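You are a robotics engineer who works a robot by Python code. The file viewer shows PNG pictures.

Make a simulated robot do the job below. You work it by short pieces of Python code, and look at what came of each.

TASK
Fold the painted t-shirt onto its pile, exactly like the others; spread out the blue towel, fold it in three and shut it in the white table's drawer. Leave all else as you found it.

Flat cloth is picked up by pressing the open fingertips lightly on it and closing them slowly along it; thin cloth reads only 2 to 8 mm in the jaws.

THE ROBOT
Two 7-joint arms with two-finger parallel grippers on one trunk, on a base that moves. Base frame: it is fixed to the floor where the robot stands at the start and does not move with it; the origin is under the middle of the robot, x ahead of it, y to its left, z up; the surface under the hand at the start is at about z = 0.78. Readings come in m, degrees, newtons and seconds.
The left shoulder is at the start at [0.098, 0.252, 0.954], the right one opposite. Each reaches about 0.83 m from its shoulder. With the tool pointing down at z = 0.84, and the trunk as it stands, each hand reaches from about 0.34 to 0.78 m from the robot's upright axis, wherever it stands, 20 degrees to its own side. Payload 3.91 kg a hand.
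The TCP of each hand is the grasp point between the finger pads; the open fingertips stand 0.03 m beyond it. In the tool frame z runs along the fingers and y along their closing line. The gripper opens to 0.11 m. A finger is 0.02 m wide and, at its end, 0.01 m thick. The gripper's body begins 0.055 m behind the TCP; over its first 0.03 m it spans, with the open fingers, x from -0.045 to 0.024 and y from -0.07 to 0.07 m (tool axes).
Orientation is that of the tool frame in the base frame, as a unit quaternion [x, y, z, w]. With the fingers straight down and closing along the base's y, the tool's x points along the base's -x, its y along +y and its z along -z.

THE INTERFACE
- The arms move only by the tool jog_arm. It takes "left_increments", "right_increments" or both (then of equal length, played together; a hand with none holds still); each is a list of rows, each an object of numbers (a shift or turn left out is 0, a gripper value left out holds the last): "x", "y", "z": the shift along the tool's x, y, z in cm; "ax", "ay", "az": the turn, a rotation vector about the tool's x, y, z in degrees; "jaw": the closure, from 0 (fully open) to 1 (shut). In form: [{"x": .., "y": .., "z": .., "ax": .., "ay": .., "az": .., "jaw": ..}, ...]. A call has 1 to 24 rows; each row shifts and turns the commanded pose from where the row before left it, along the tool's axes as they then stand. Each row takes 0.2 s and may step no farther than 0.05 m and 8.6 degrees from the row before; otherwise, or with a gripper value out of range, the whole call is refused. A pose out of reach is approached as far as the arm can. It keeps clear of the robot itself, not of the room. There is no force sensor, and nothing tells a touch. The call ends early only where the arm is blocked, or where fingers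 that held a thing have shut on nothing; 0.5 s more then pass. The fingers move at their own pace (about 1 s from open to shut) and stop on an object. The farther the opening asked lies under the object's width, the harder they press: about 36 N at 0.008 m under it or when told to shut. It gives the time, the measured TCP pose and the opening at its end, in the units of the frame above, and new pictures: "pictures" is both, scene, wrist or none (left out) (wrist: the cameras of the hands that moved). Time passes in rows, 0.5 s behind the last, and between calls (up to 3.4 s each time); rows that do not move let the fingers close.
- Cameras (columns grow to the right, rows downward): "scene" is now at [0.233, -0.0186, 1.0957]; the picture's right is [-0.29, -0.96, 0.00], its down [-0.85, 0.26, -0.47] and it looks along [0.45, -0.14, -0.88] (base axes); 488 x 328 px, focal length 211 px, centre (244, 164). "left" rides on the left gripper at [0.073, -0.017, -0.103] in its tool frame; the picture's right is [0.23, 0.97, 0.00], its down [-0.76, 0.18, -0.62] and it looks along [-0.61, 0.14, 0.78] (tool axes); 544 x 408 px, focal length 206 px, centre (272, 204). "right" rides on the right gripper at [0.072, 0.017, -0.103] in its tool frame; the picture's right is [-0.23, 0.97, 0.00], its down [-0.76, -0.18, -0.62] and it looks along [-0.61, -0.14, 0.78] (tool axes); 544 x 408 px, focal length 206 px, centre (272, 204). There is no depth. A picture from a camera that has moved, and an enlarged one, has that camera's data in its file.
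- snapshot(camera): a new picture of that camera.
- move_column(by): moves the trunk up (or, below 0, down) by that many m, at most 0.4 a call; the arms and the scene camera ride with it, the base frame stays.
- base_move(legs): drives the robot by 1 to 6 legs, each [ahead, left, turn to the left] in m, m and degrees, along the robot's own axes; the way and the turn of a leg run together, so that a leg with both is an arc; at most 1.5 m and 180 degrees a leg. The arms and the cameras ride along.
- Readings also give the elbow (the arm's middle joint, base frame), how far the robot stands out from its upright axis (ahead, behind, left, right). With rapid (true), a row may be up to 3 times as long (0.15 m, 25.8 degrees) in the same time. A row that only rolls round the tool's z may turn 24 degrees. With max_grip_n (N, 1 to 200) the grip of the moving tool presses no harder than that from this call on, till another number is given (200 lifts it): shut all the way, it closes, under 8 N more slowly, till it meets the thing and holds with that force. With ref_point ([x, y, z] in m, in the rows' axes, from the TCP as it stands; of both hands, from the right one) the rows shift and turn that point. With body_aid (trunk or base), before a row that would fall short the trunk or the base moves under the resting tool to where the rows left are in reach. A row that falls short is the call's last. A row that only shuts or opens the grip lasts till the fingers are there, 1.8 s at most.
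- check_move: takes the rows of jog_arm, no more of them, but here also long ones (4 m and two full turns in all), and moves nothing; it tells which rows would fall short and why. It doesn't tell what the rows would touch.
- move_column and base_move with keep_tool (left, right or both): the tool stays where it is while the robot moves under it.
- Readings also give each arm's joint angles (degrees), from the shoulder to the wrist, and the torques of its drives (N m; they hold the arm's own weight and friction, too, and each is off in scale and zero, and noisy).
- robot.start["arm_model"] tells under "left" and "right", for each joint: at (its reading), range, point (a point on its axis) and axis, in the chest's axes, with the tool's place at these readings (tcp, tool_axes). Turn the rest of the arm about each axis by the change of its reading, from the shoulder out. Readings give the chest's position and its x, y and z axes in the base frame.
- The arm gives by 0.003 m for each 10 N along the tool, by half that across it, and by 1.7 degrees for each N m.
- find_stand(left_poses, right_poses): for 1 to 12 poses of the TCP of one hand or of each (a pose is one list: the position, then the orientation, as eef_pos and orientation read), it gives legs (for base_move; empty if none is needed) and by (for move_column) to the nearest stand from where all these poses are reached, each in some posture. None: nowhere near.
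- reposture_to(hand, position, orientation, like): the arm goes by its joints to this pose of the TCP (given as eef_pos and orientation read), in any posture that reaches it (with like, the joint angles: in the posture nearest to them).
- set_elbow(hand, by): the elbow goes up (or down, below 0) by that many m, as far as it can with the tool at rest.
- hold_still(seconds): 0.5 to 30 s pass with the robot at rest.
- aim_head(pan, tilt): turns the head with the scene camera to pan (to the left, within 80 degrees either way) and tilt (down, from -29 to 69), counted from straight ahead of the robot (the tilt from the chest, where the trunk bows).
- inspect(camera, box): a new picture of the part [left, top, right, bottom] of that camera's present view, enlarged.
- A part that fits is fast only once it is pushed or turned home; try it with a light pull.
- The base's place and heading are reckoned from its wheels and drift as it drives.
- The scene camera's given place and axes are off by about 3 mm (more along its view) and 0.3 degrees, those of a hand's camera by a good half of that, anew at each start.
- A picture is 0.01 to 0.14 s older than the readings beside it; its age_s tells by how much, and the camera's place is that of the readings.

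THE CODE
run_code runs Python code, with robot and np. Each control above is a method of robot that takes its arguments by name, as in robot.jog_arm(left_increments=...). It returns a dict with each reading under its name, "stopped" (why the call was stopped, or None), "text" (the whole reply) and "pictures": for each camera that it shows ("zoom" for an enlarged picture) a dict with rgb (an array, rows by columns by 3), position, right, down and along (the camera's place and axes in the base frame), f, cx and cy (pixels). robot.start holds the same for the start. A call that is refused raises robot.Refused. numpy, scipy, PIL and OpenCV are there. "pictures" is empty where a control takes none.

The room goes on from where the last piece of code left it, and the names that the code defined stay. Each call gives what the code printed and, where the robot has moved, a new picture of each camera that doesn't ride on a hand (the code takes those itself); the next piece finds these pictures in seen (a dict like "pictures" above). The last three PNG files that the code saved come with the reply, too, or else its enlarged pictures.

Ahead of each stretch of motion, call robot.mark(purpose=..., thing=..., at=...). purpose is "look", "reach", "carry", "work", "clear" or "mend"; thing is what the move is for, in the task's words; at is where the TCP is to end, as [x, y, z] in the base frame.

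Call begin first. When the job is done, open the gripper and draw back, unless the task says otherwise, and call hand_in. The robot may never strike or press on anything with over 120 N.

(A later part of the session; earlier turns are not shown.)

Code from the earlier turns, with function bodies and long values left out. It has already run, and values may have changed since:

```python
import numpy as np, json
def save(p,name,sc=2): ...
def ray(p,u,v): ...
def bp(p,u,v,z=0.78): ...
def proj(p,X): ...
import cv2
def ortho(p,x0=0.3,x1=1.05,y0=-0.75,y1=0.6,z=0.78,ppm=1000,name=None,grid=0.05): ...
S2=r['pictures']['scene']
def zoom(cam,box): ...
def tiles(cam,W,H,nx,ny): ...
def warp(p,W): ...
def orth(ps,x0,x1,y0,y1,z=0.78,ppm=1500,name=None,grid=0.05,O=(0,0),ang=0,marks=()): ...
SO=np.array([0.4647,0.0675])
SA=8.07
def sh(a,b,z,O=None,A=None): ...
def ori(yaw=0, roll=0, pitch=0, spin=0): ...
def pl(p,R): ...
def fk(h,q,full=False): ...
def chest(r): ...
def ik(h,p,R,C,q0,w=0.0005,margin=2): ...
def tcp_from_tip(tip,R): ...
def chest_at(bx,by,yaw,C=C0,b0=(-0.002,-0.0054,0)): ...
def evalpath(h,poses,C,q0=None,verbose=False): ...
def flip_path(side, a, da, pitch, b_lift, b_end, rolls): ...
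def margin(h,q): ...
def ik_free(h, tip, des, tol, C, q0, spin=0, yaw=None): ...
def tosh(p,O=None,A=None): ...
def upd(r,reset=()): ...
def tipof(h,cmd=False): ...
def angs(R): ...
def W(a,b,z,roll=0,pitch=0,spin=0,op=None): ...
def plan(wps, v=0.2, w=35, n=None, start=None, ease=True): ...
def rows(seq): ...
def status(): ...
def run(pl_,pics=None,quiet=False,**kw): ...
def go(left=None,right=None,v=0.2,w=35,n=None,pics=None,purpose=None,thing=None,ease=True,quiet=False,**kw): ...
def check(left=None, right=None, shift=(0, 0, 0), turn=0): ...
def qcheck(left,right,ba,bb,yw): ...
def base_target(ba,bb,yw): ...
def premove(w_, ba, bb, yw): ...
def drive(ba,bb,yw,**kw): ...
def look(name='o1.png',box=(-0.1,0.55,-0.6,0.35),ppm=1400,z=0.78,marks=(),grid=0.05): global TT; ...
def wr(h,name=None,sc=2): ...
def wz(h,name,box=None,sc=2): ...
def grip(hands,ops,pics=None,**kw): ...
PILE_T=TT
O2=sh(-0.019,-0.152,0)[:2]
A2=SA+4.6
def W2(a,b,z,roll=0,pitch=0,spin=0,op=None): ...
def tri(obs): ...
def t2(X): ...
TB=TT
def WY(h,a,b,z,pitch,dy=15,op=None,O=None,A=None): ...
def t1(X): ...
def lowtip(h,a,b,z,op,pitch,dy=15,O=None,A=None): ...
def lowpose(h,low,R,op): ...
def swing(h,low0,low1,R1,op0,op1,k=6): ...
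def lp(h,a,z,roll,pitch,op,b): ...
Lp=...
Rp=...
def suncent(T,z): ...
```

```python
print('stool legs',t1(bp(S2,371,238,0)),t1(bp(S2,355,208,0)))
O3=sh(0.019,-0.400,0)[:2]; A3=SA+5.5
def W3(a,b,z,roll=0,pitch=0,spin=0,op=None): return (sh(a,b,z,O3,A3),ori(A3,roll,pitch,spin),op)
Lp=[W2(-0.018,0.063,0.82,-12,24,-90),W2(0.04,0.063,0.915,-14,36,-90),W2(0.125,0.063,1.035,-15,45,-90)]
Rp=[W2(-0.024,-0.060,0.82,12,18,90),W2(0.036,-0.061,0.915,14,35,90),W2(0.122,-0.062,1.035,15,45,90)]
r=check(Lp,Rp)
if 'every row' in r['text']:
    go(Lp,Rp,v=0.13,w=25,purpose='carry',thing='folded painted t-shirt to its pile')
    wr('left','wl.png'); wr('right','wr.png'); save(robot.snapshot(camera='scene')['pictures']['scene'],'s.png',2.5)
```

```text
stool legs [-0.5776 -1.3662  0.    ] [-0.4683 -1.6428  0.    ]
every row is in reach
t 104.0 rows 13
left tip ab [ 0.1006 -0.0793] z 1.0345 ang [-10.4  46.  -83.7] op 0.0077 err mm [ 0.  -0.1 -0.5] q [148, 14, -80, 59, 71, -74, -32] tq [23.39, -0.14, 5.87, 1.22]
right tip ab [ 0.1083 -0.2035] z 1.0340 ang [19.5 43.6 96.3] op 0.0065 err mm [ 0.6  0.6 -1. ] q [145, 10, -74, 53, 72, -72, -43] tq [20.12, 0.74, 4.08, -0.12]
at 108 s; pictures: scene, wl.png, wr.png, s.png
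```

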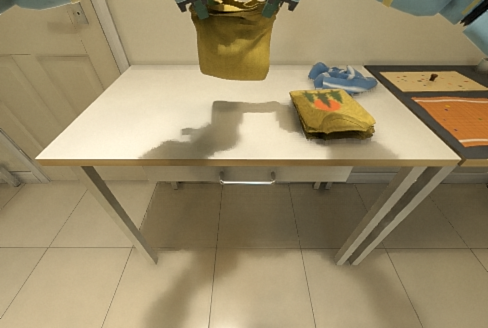

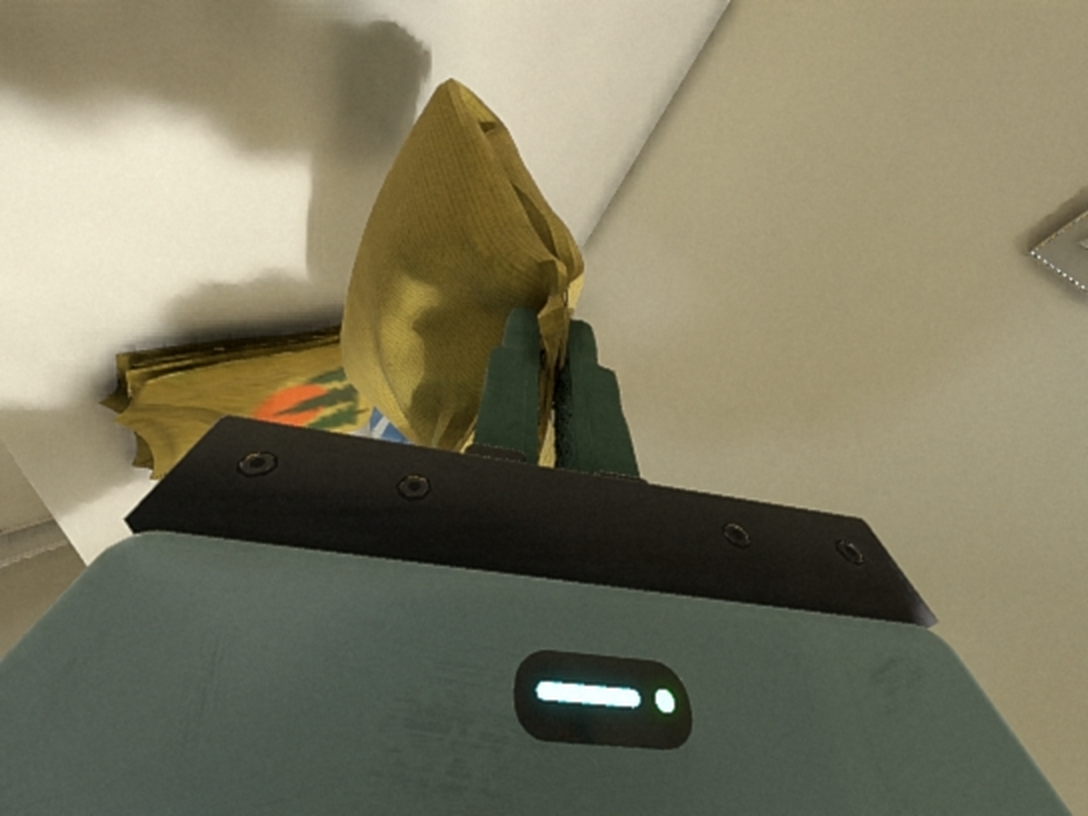

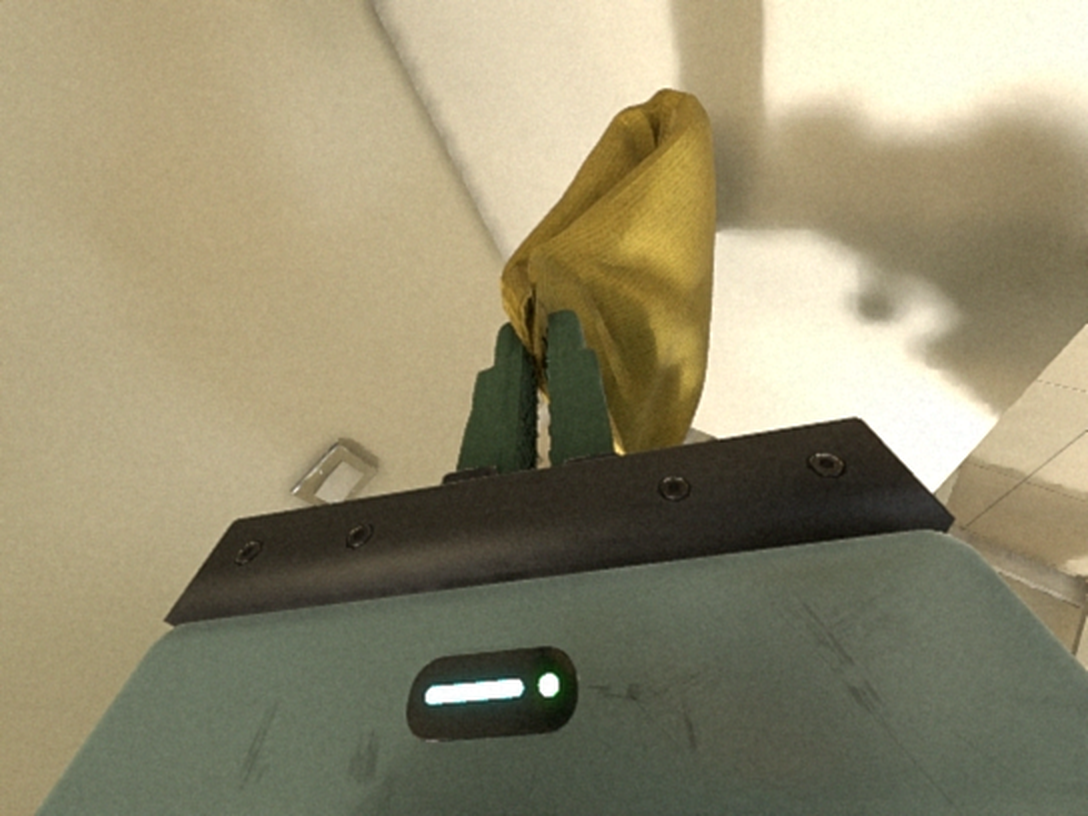

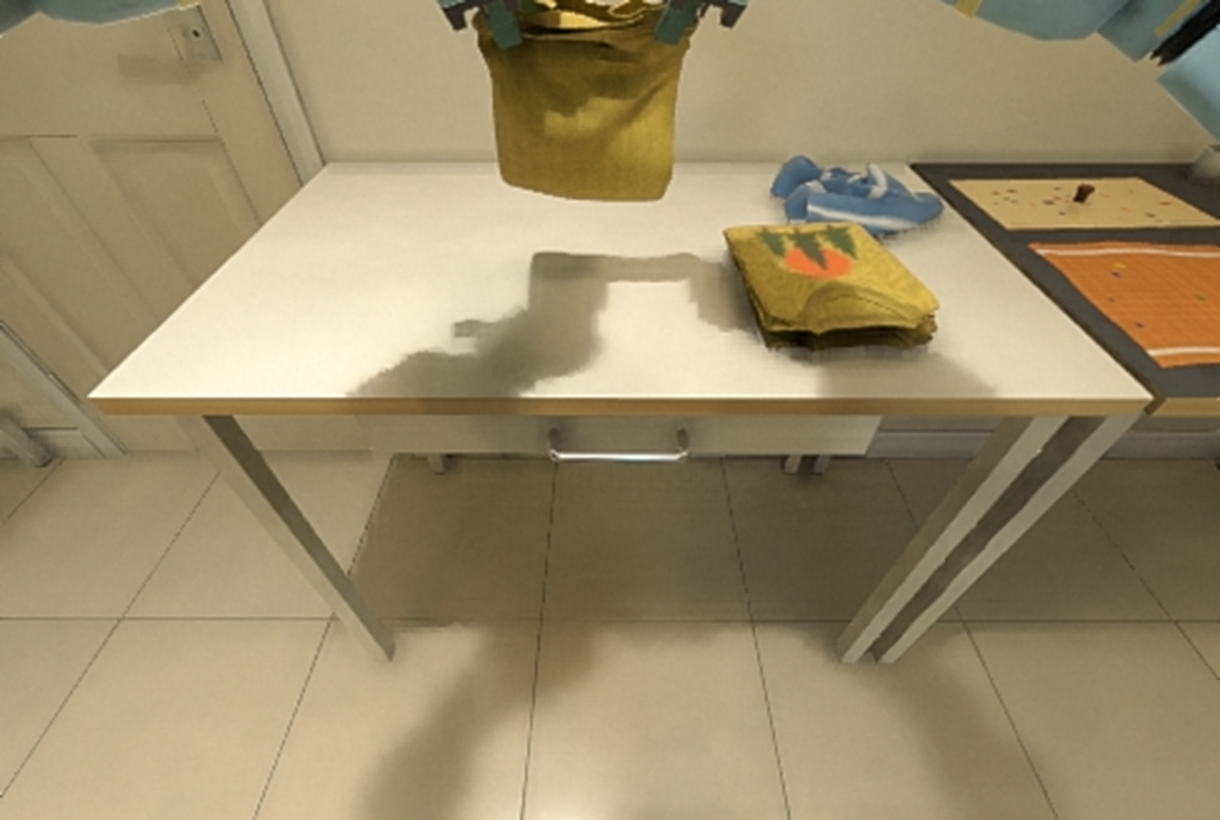

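```python
sc=robot.snapshot(camera='scene')['pictures']['scene']; pL=wr('left'); pR=wr('right')
XL,res=tri([(sc,501/2.5,181/2.5),(pL,452/2,79/2)]); print(t1(XL),t2(XL),res)
XR,res=tri([(sc,666/2.5,197/2.5),(pR,680/2,91/2)]); print(t1(XR),t2(XR),res)
look(box=(-0.1,0.6,-0.75,0.35),ppm=1200); TTOW=TT
```

```text
[ 0.1364 -0.045   0.8988] [0.1635 0.0942 0.8988] [0.0035 0.0035]
[ 0.1383 -0.2145  0.8798] [ 0.1518 -0.0749  0.8798] [0.0006 0.0006]
at 108 s; pictures: o1.png
```

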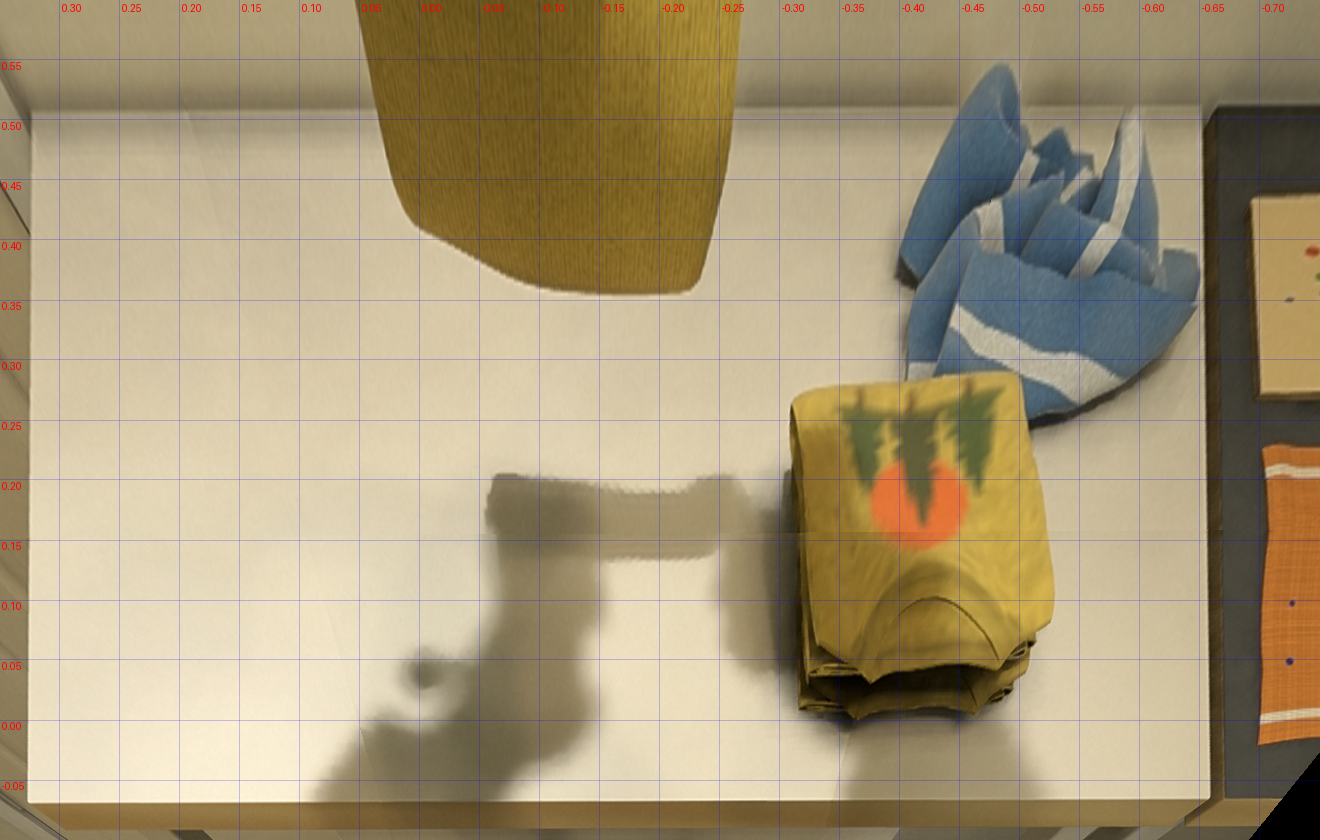

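```python
robot.mark(purpose='carry',thing='folded painted t-shirt to its pile',at=[round(float(x),3) for x in sh(0.16,-0.33,1.055)])
r=drive(-0.598,-0.413,0)
sc=r['pictures']['scene']; save(sc,'s.png',2.5); pL=wr('left','wl.png'); pR=wr('right','wr.png')
look(name='o4.png',box=(-0.1,0.3,-0.55,-0.25),ppm=3000,z=0.815,grid=0.02); print(suncent(TT,0.815))
```

```text
leg [ 0.075 -0.25  -0.13 ] None [-0.0722, -0.418, 8.0] [-0.6   -0.405] [0.79, 0.32, 0.38, 0.36]
left tip ab [ 0.1768 -0.3284] z 1.0340 ang [-10.8  46.  -84. ] op 0.0077 err mm [0. 0. 0.] q [148, 14, -80, 59, 71, -74, -32] tq [23.42, 0.07, 5.9, 1.04]
right tip ab [ 0.1834 -0.4527] z 1.0338 ang [19.4 43.6 96. ] op 0.0065 err mm [0. 0. 0.] q [145, 10, -74, 53, 72, -72, -43] tq [20.49, 1.06, 4.17, -0.19]
Traceback (most recent call last):
  File "code67", line 5, in <module>
    look(name='o4.png',box=(-0.1,0.3,-0.55,-0.25),ppm=3000,z=0.815,grid=0.02); print(suncent(TT,0.815))
                                                                                     ~~~~~~~^^^^^^^^^^
  File "code64", line 5, in suncent
    n,lab,st,ce=cv2.connectedComponentsWithStats(m.astype('uint8')); k=1+np.argmax(st[1:,4]); x,y,w,h,_=st[k]
                                                                         ~~~~~~~~~^^^^^^^^^^
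ValueError: attempt to get argmax of an empty sequence
at 112 s; pictures: scene, wl.png, wr.png, o4.png
```

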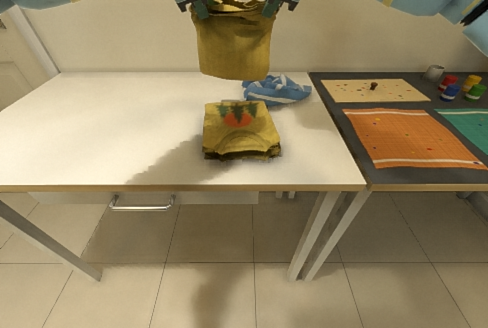

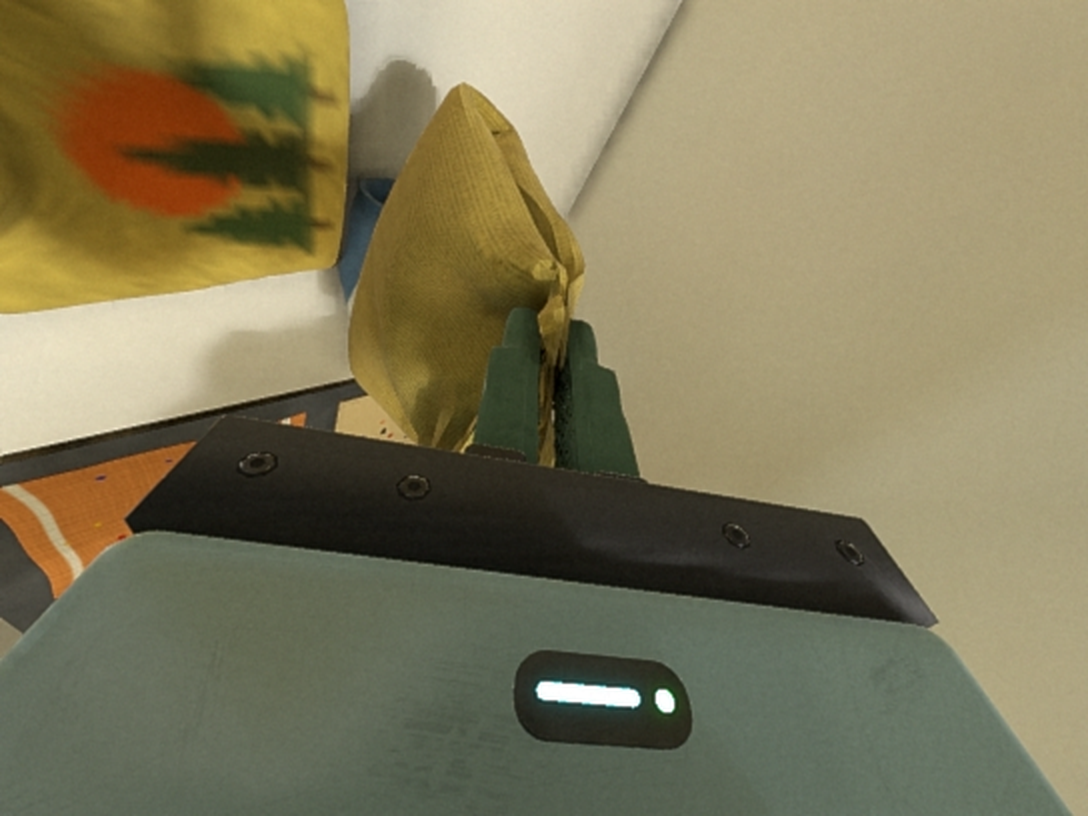

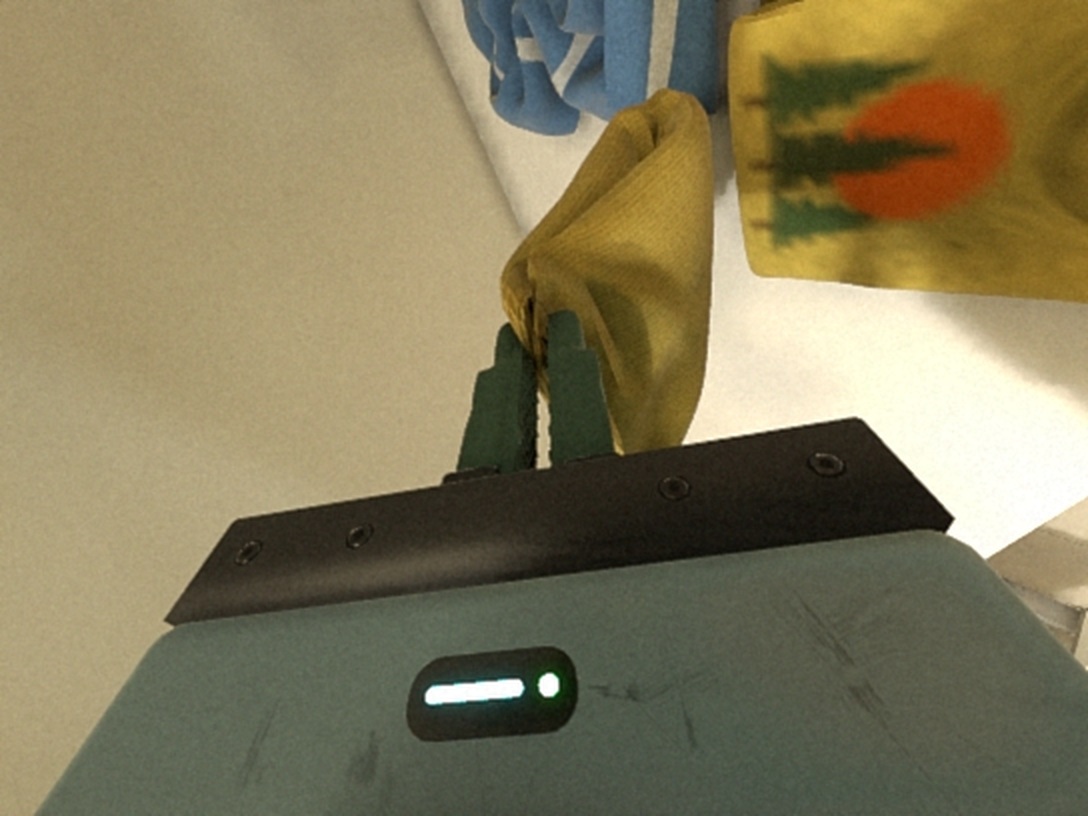

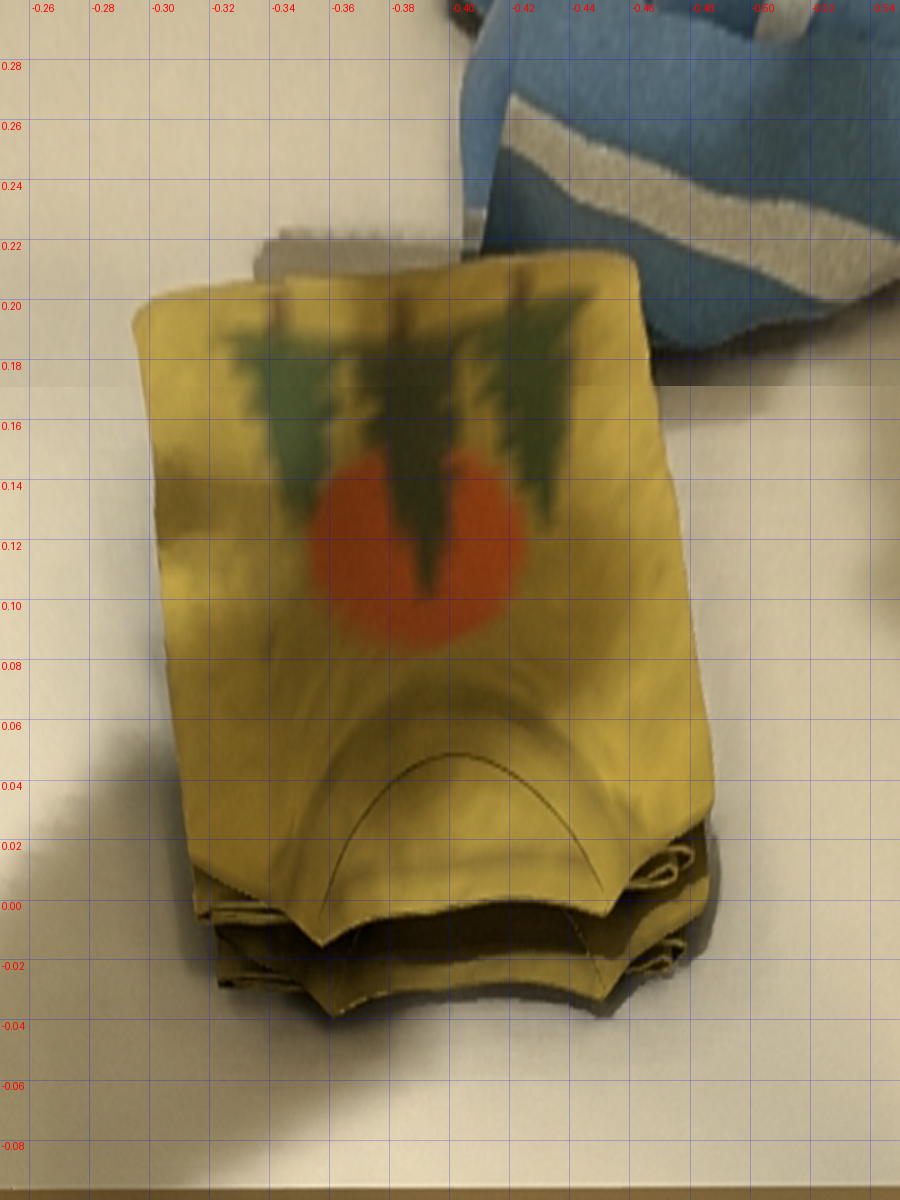

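```python
def t3(X): return np.r_[tosh(X,O3,A3),X[2]].round(4)
print(t3(tipof('left')[0]),t3(tipof('right')[0]))
def pair(a,z,pi,op=None,da=0.005,db=0,ro=15): return W3(a+da/2,0.059+db,z,-ro,pi,-90,op),W3(a-da/2,-0.065+db,z,ro,pi,90,op)
pts=[pair(0.158,1.0,46,db=-0.002),pair(0.148,0.965,48,db=-0.002),pair(0.112,0.93,52,db=-0.001),pair(0.066,0.872,58)]
Lp=[p[0] for p in pts]; Rp=[p[1] for p in pts]
r=check(Lp+[pair(0.038,0.828,62)[0],pair(-0.03,0.85,62)[0]],Rp+[pair(0.038,0.828,62)[1],pair(-0.03,0.85,62)[1]])
go(Lp,Rp,v=0.09,w=25,purpose='carry',thing='folded painted t-shirt onto its pile')
pL=wr('left','wl.png'); pR=wr('right','wr.png'); save(zoom('scene',[185,80,300,175]),'z1.png',2.5)
```

```text
[0.1639 0.0562 1.034 ] [ 0.1585 -0.0682  1.0338]
every row is in reach
t 114.8 rows 12
left tip ab [ 0.0809 -0.3344] z 0.8723 ang [ -5.7  59.2 -79.2] op 0.0075 err mm [-0.7  0.3  0.3] q [135, 28, -93, 107, 37, -77, 12] tq [20.5, -1.25, 7.21, 0.55]
right tip ab [ 0.0876 -0.4585] z 0.8730 ang [23.1 55.9 99.7] op 0.0065 err mm [-0.9 -0.   1. ] q [128, 30, -84, 106, 38, -69, -3] tq [17.06, 0.28, 6.06, -0.55]
at 118 s; pictures: scene, wl.png, wr.png, z1.png
```

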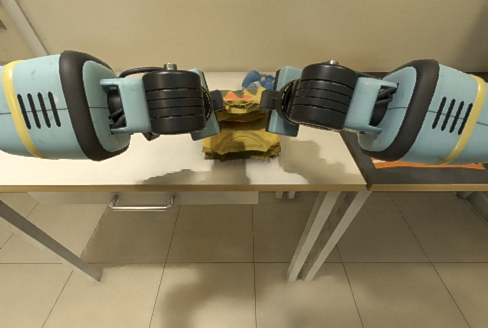

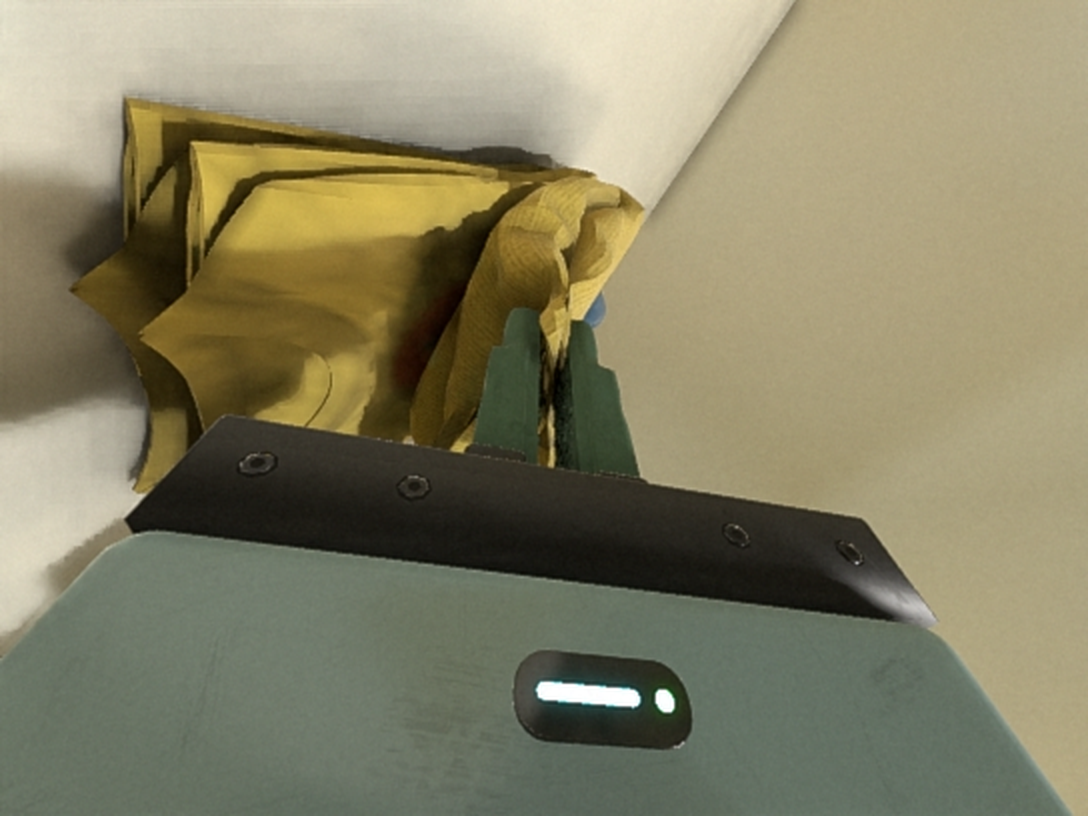

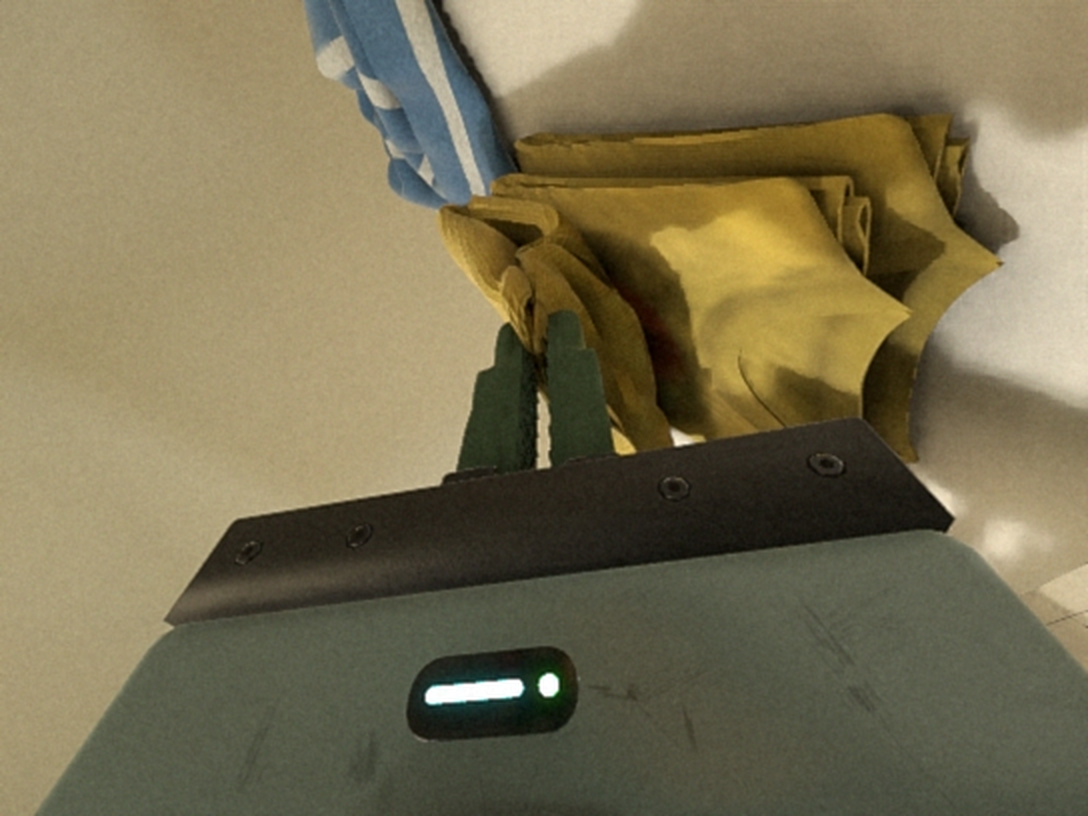

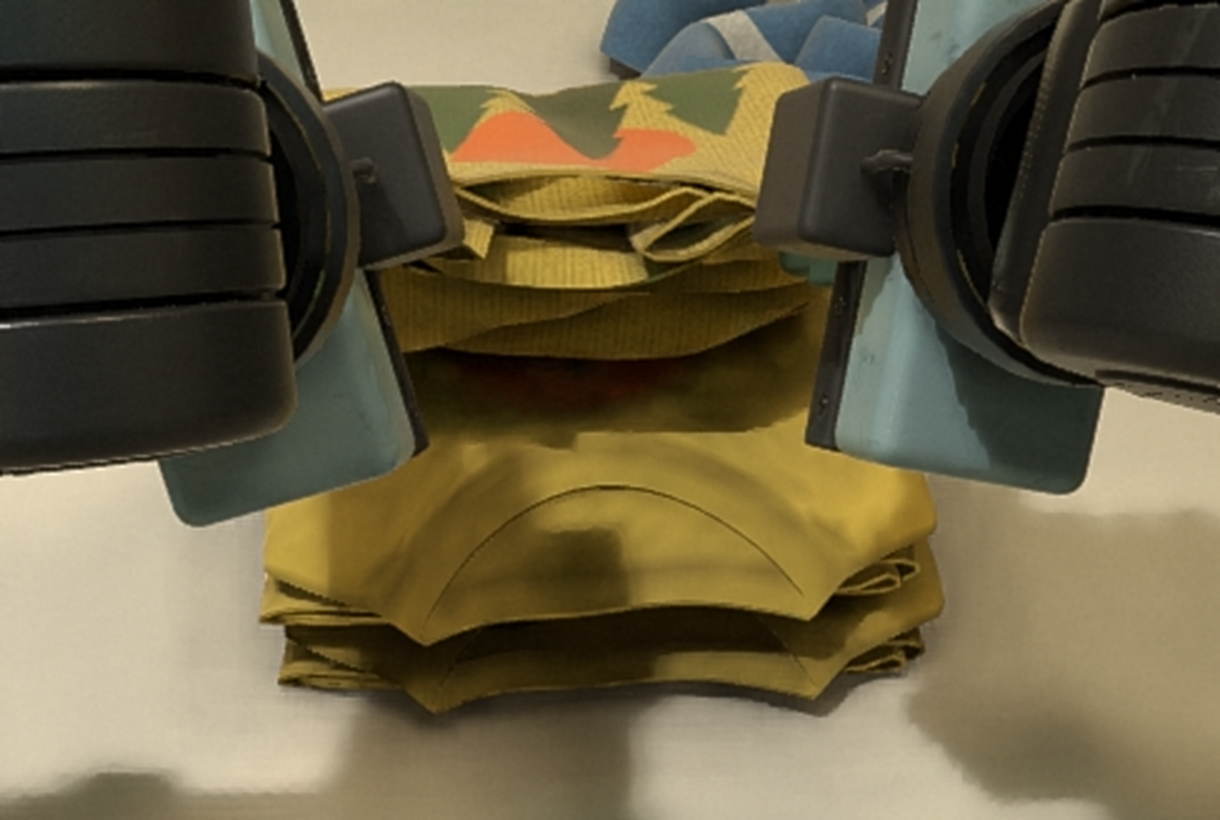

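```python
pts=[pair(0.046,0.846,61),pair(0.034,0.827,63)]
go([p[0] for p in pts],[p[1] for p in pts],v=0.06,w=25,purpose='carry',thing='folded painted t-shirt onto its pile')
pL=wz('left','wl.png',[100,30,380,240]); pR=wz('right','wr.png',[160,30,440,240]); Zs=zoom('scene',[185,80,300,175]); save(Zs,'z1.png',2.5)
```

```text
t 120.6 rows 6
left tip ab [ 0.0497 -0.3381] z 0.8306 ang [ -4.3  64.6 -77.6] op 0.0075 err mm [ 0.1 -0.3  3.6] q [130, 27, -97, 115, 23, -84, 21] tq [17.38, -1.63, 5.44, 2.12]
right tip ab [ 0.0563 -0.4615] z 0.8296 ang [ 25.2  61.4 101.4] op 0.0065 err mm [-0.3  0.1  2.6] q [121, 32, -87, 115, 22, -73, 6] tq [14.57, 0.76, 4.52, 0.34]
at 121 s; pictures: scene, wl.png, wr.png, z1.png
```

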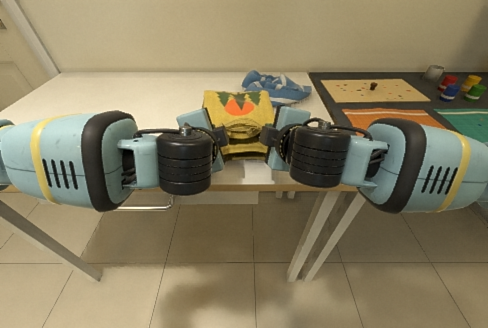

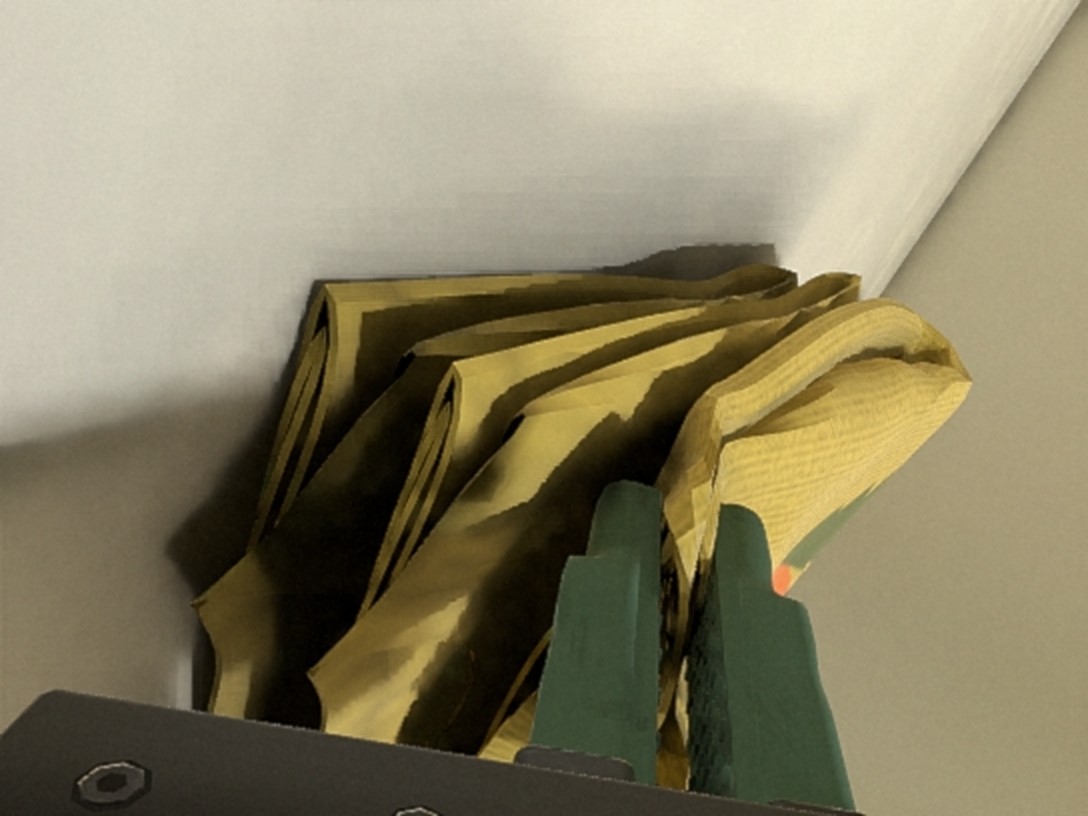

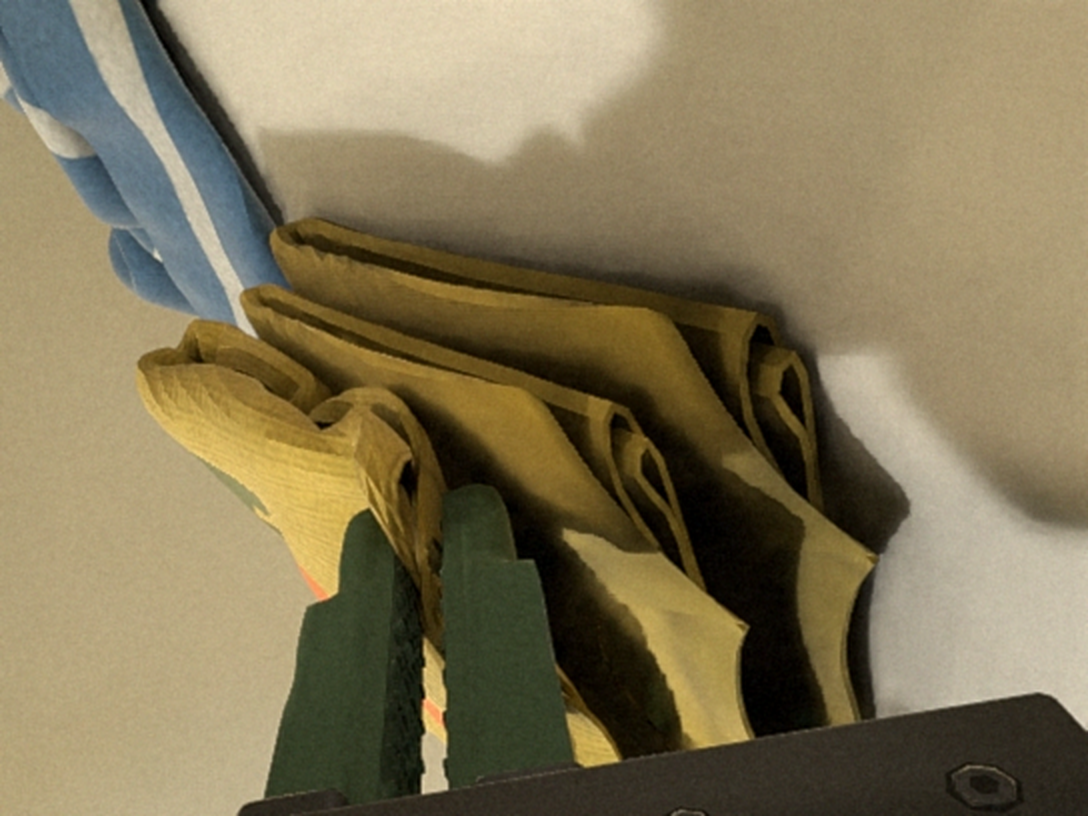

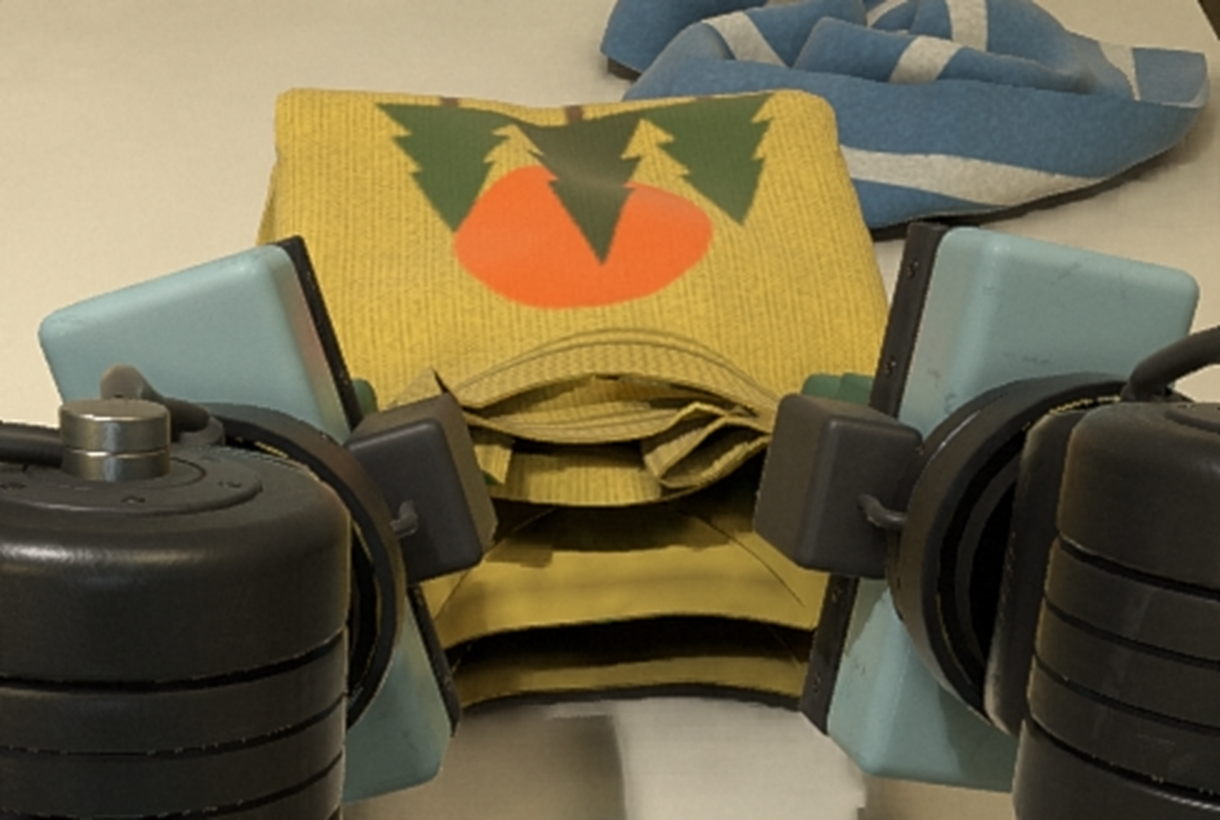

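```python
for uv in [(285,92),(560,108),(825,95)]:
    print([t3(bp(Zs,uv[0]/2.5,uv[1]/2.5,z)) for z in (0.835,0.845)])
X,res=tri([(Zs,280/2.5,97/2.5),(pL,968/2,380/2)]); print('far L',t3(X),res)
X,res=tri([(Zs,828/2.5,100/2.5),(pR,140/2,362/2)]); print('far R',t3(X),res)
print('pile far corners',t3(sh(0.197,-0.295,0.815)),t3(sh(0.213,-0.462,0.815)))
```

```text
[array([0.2282, 0.0872, 0.835 ]), array([0.2072, 0.0851, 0.845 ])]
[array([ 0.208 , -0.0039,  0.835 ]), array([ 0.1878, -0.0028,  0.845 ])]
[array([ 0.209 , -0.0929,  0.835 ]), array([ 0.1887, -0.0886,  0.845 ])]
far L [0.1741 0.0822 0.8582] [0.0017 0.0017]
far R [ 0.1757 -0.0873  0.8501] [0.0006 0.0006]
pile far corners [0.1872 0.0875 0.815 ] [ 0.1872 -0.0803  0.815 ]
at 121 s; pictures: none, as the robot has not moved
```

```python
pts=[pair(0.035,0.844,64,0.03),pair(0.0,0.846,66,0.034),pair(-0.04,0.85,64,0.034,db=0),pair(-0.06,0.88,50,0.034)]
Lp=[p[0] for p in pts]; Rp=[p[1] for p in pts]
Lp[-1]=W3(-0.05,0.10,0.885,-15,48,-90,0.034); Rp[-1]=W3(-0.055,-0.11,0.885,15,48,90,0.034)
r=check(Lp,Rp)
if 'every row' in r['text']:
    go(Lp,Rp,v=0.06,w=25,purpose='clear',thing='folded painted t-shirt on its pile')
    pL=wz('left','wl.png',[130,0,460,250]); pR=wz('right','wr.png',[80,0,410,250]); Zs=zoom('scene',[185,80,300,175]); save(Zs,'z1.png',2.5)
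```

```text
every row is in reach
t 123.8 rows 14
left tip ab [-0.041 -0.306] z 0.8855 ang [ -9.2  49.1 -82.1] op 0.0338 err mm [-0.5 -0.8  0.5] q [135, 37, -83, 130, 52, -90, 13] tq [17.25, -1.86, 6.52, 0.71]
right tip ab [-0.0256 -0.5149] z 0.8859 ang [20.7 46.2 97.9] op 0.0343 err mm [-0.4 -0.2  0.9] q [129, 44, -77, 128, 54, -80, -4] tq [14.08, 0.22, 5.31, -1.24]
at 124 s; pictures: scene, wl.png, wr.png, z1.png
```

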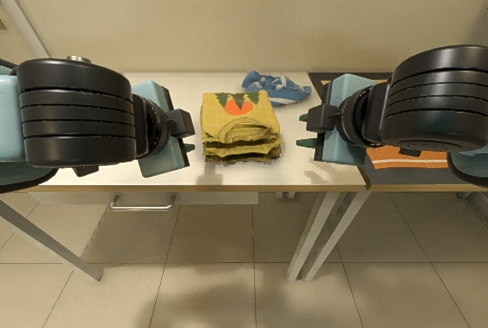

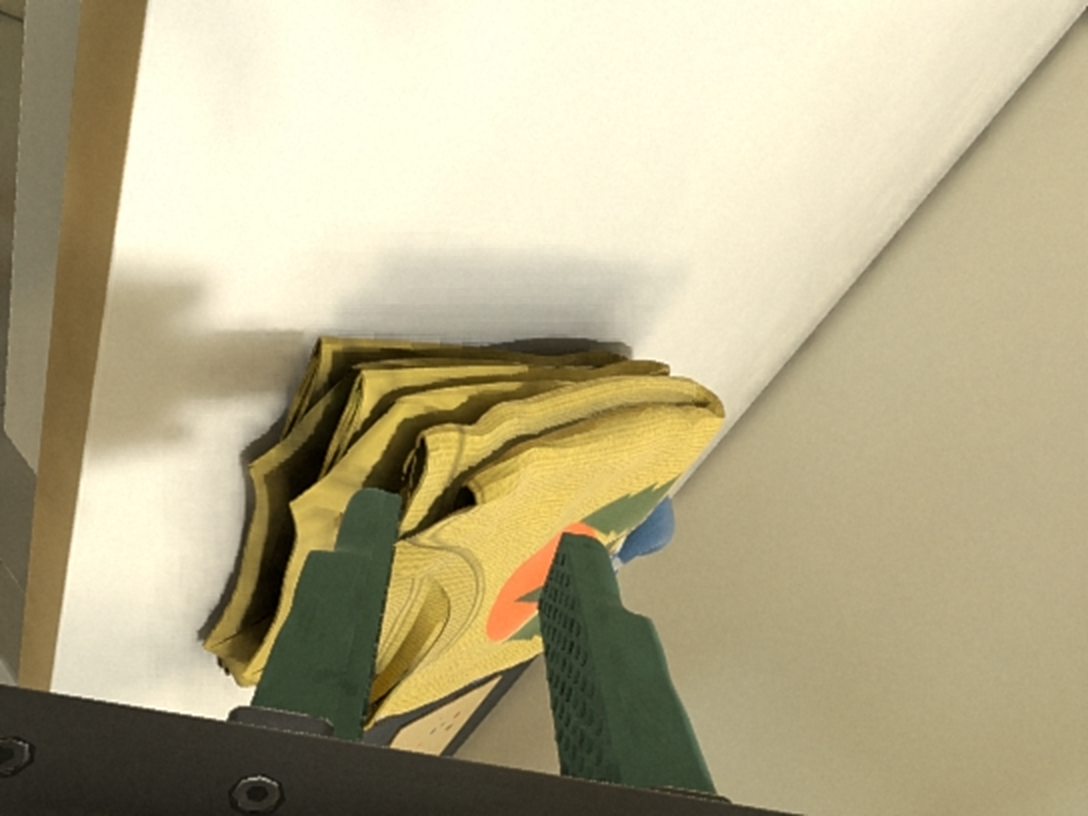

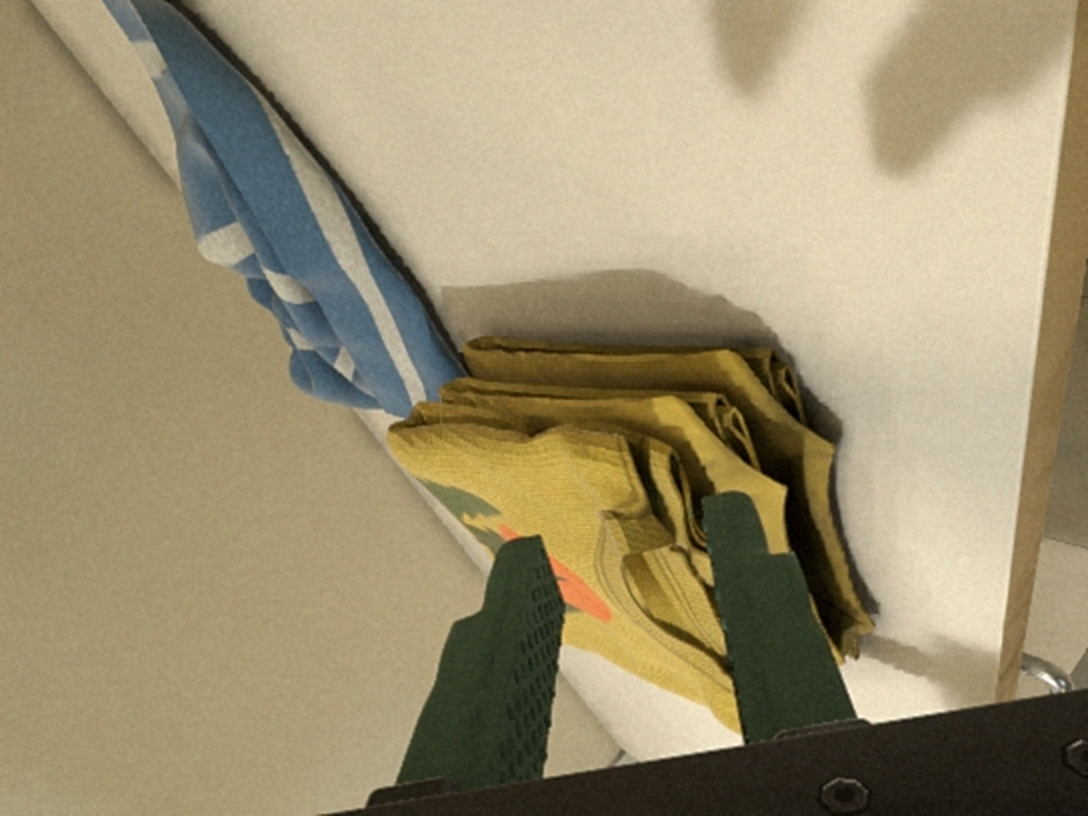

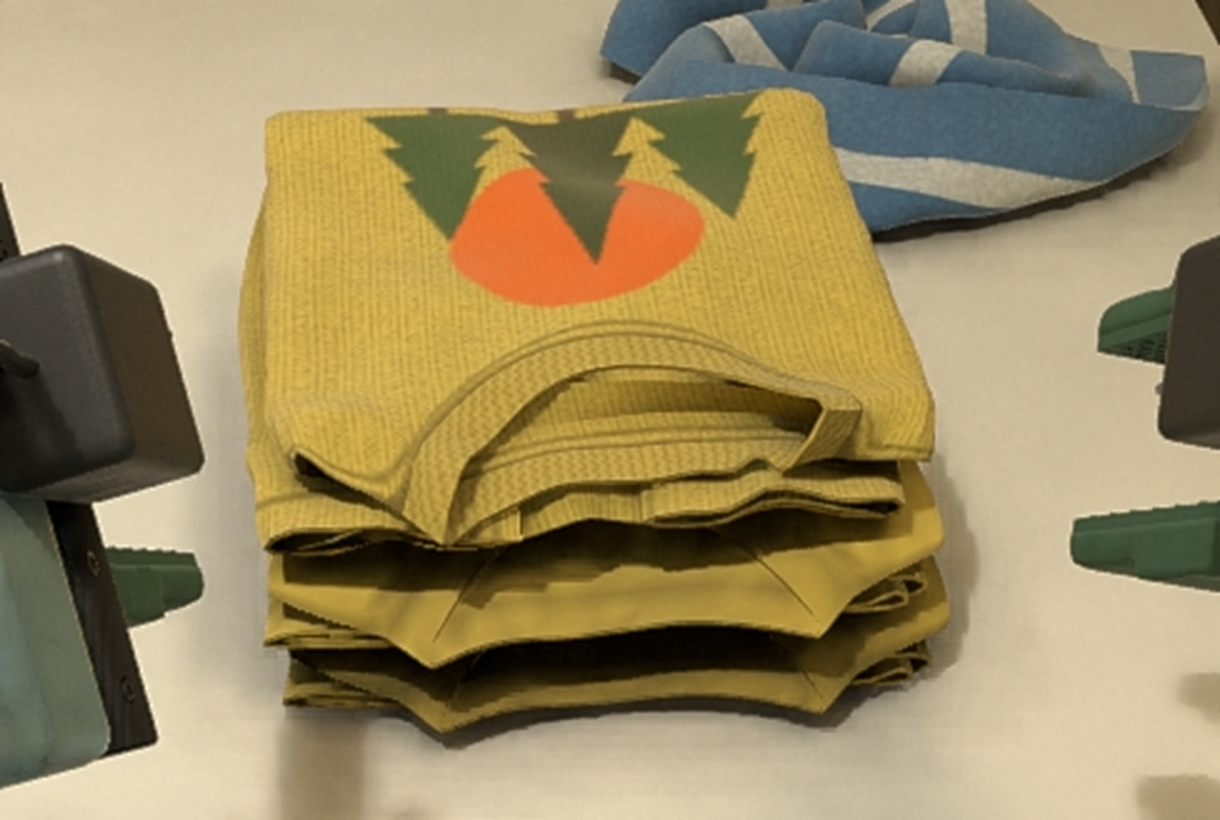

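```python
for nm,obs in [('far L',[(Zs,268/2.5,118/2.5),(pL,723/2,410/2)]),('far R',[(Zs,820/2.5,100/2.5),(pR,389/2,432/2)]),('hem L',[(Zs,262/2.5,543/2.5),(pL,424/2,436/2)]),('hem R',[(Zs,898/2.5,495/2.5),(pR,674/2,455/2)]),('sh L',[(Zs,294/2.5,450/2.5),(pL,473/2,487/2)]),('sh R',[(Zs,932/2.5,455/2.5),(pR,620/2,436/2)]),('tree tip',[(Zs,597/2.5,262/2.5),(pL,515/2,601/2),(pR,580/2,613/2)]),
 ('pile hem L',[(Zs,266/2.5,640/2.5),(pL,360/2,372/2)]),('pile collar L',[(Zs,432/2.5,667/2.5),(pL,291/2,503/2)]),('pile collar R',[(Zs,820/2.5,637/2.5),(pR,785/2,486/2)]),('pile sh R',[(Zs,935/2.5,550/2.5),(pR,683/2,398/2)]),('collar kink R',[(Zs,825/2.5,400/2.5),(pR,626/2,555/2)])]:
    X,res=tri(obs); print(nm,t3(X),res)
save(zoom('right',[225,110,345,215]),'z2.png',2)
look(name='o4.png',box=(-0.05,0.3,-0.55,-0.25),ppm=3000,z=0.838,grid=0.02);
```

```text
far L [0.1761 0.088  0.8522] [0.0008 0.0008]
far R [ 0.1764 -0.0847  0.8513] [0.0004 0.0004]
hem L [-0.0097  0.0843  0.8342] [0.0007 0.0007]
hem R [ 0.0044 -0.0774  0.8251] [0.0016 0.0016]
sh L [0.0047 0.0747 0.8499] [0.0016 0.0016]
sh R [ 0.017  -0.0886  0.8305] [0.0006 0.0006]
tree tip [ 0.0741 -0.003   0.8583] [0.0022 0.0021 0.002 ]
pile hem L [-0.0145  0.0869  0.8069] [0.0006 0.0006]
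pile collar L [-0.0332  0.045   0.8125] [0.0003 0.0003]
pile collar R [-0.0232 -0.0537  0.8052] [0.0005 0.0005]
pile sh R [ 0.0046 -0.0892  0.8091] [0.0011 0.0011]
collar kink R [ 0.0103 -0.057   0.8545] [0.0005 0.0005]
at 124 s; pictures: z2.png, o4.png
```

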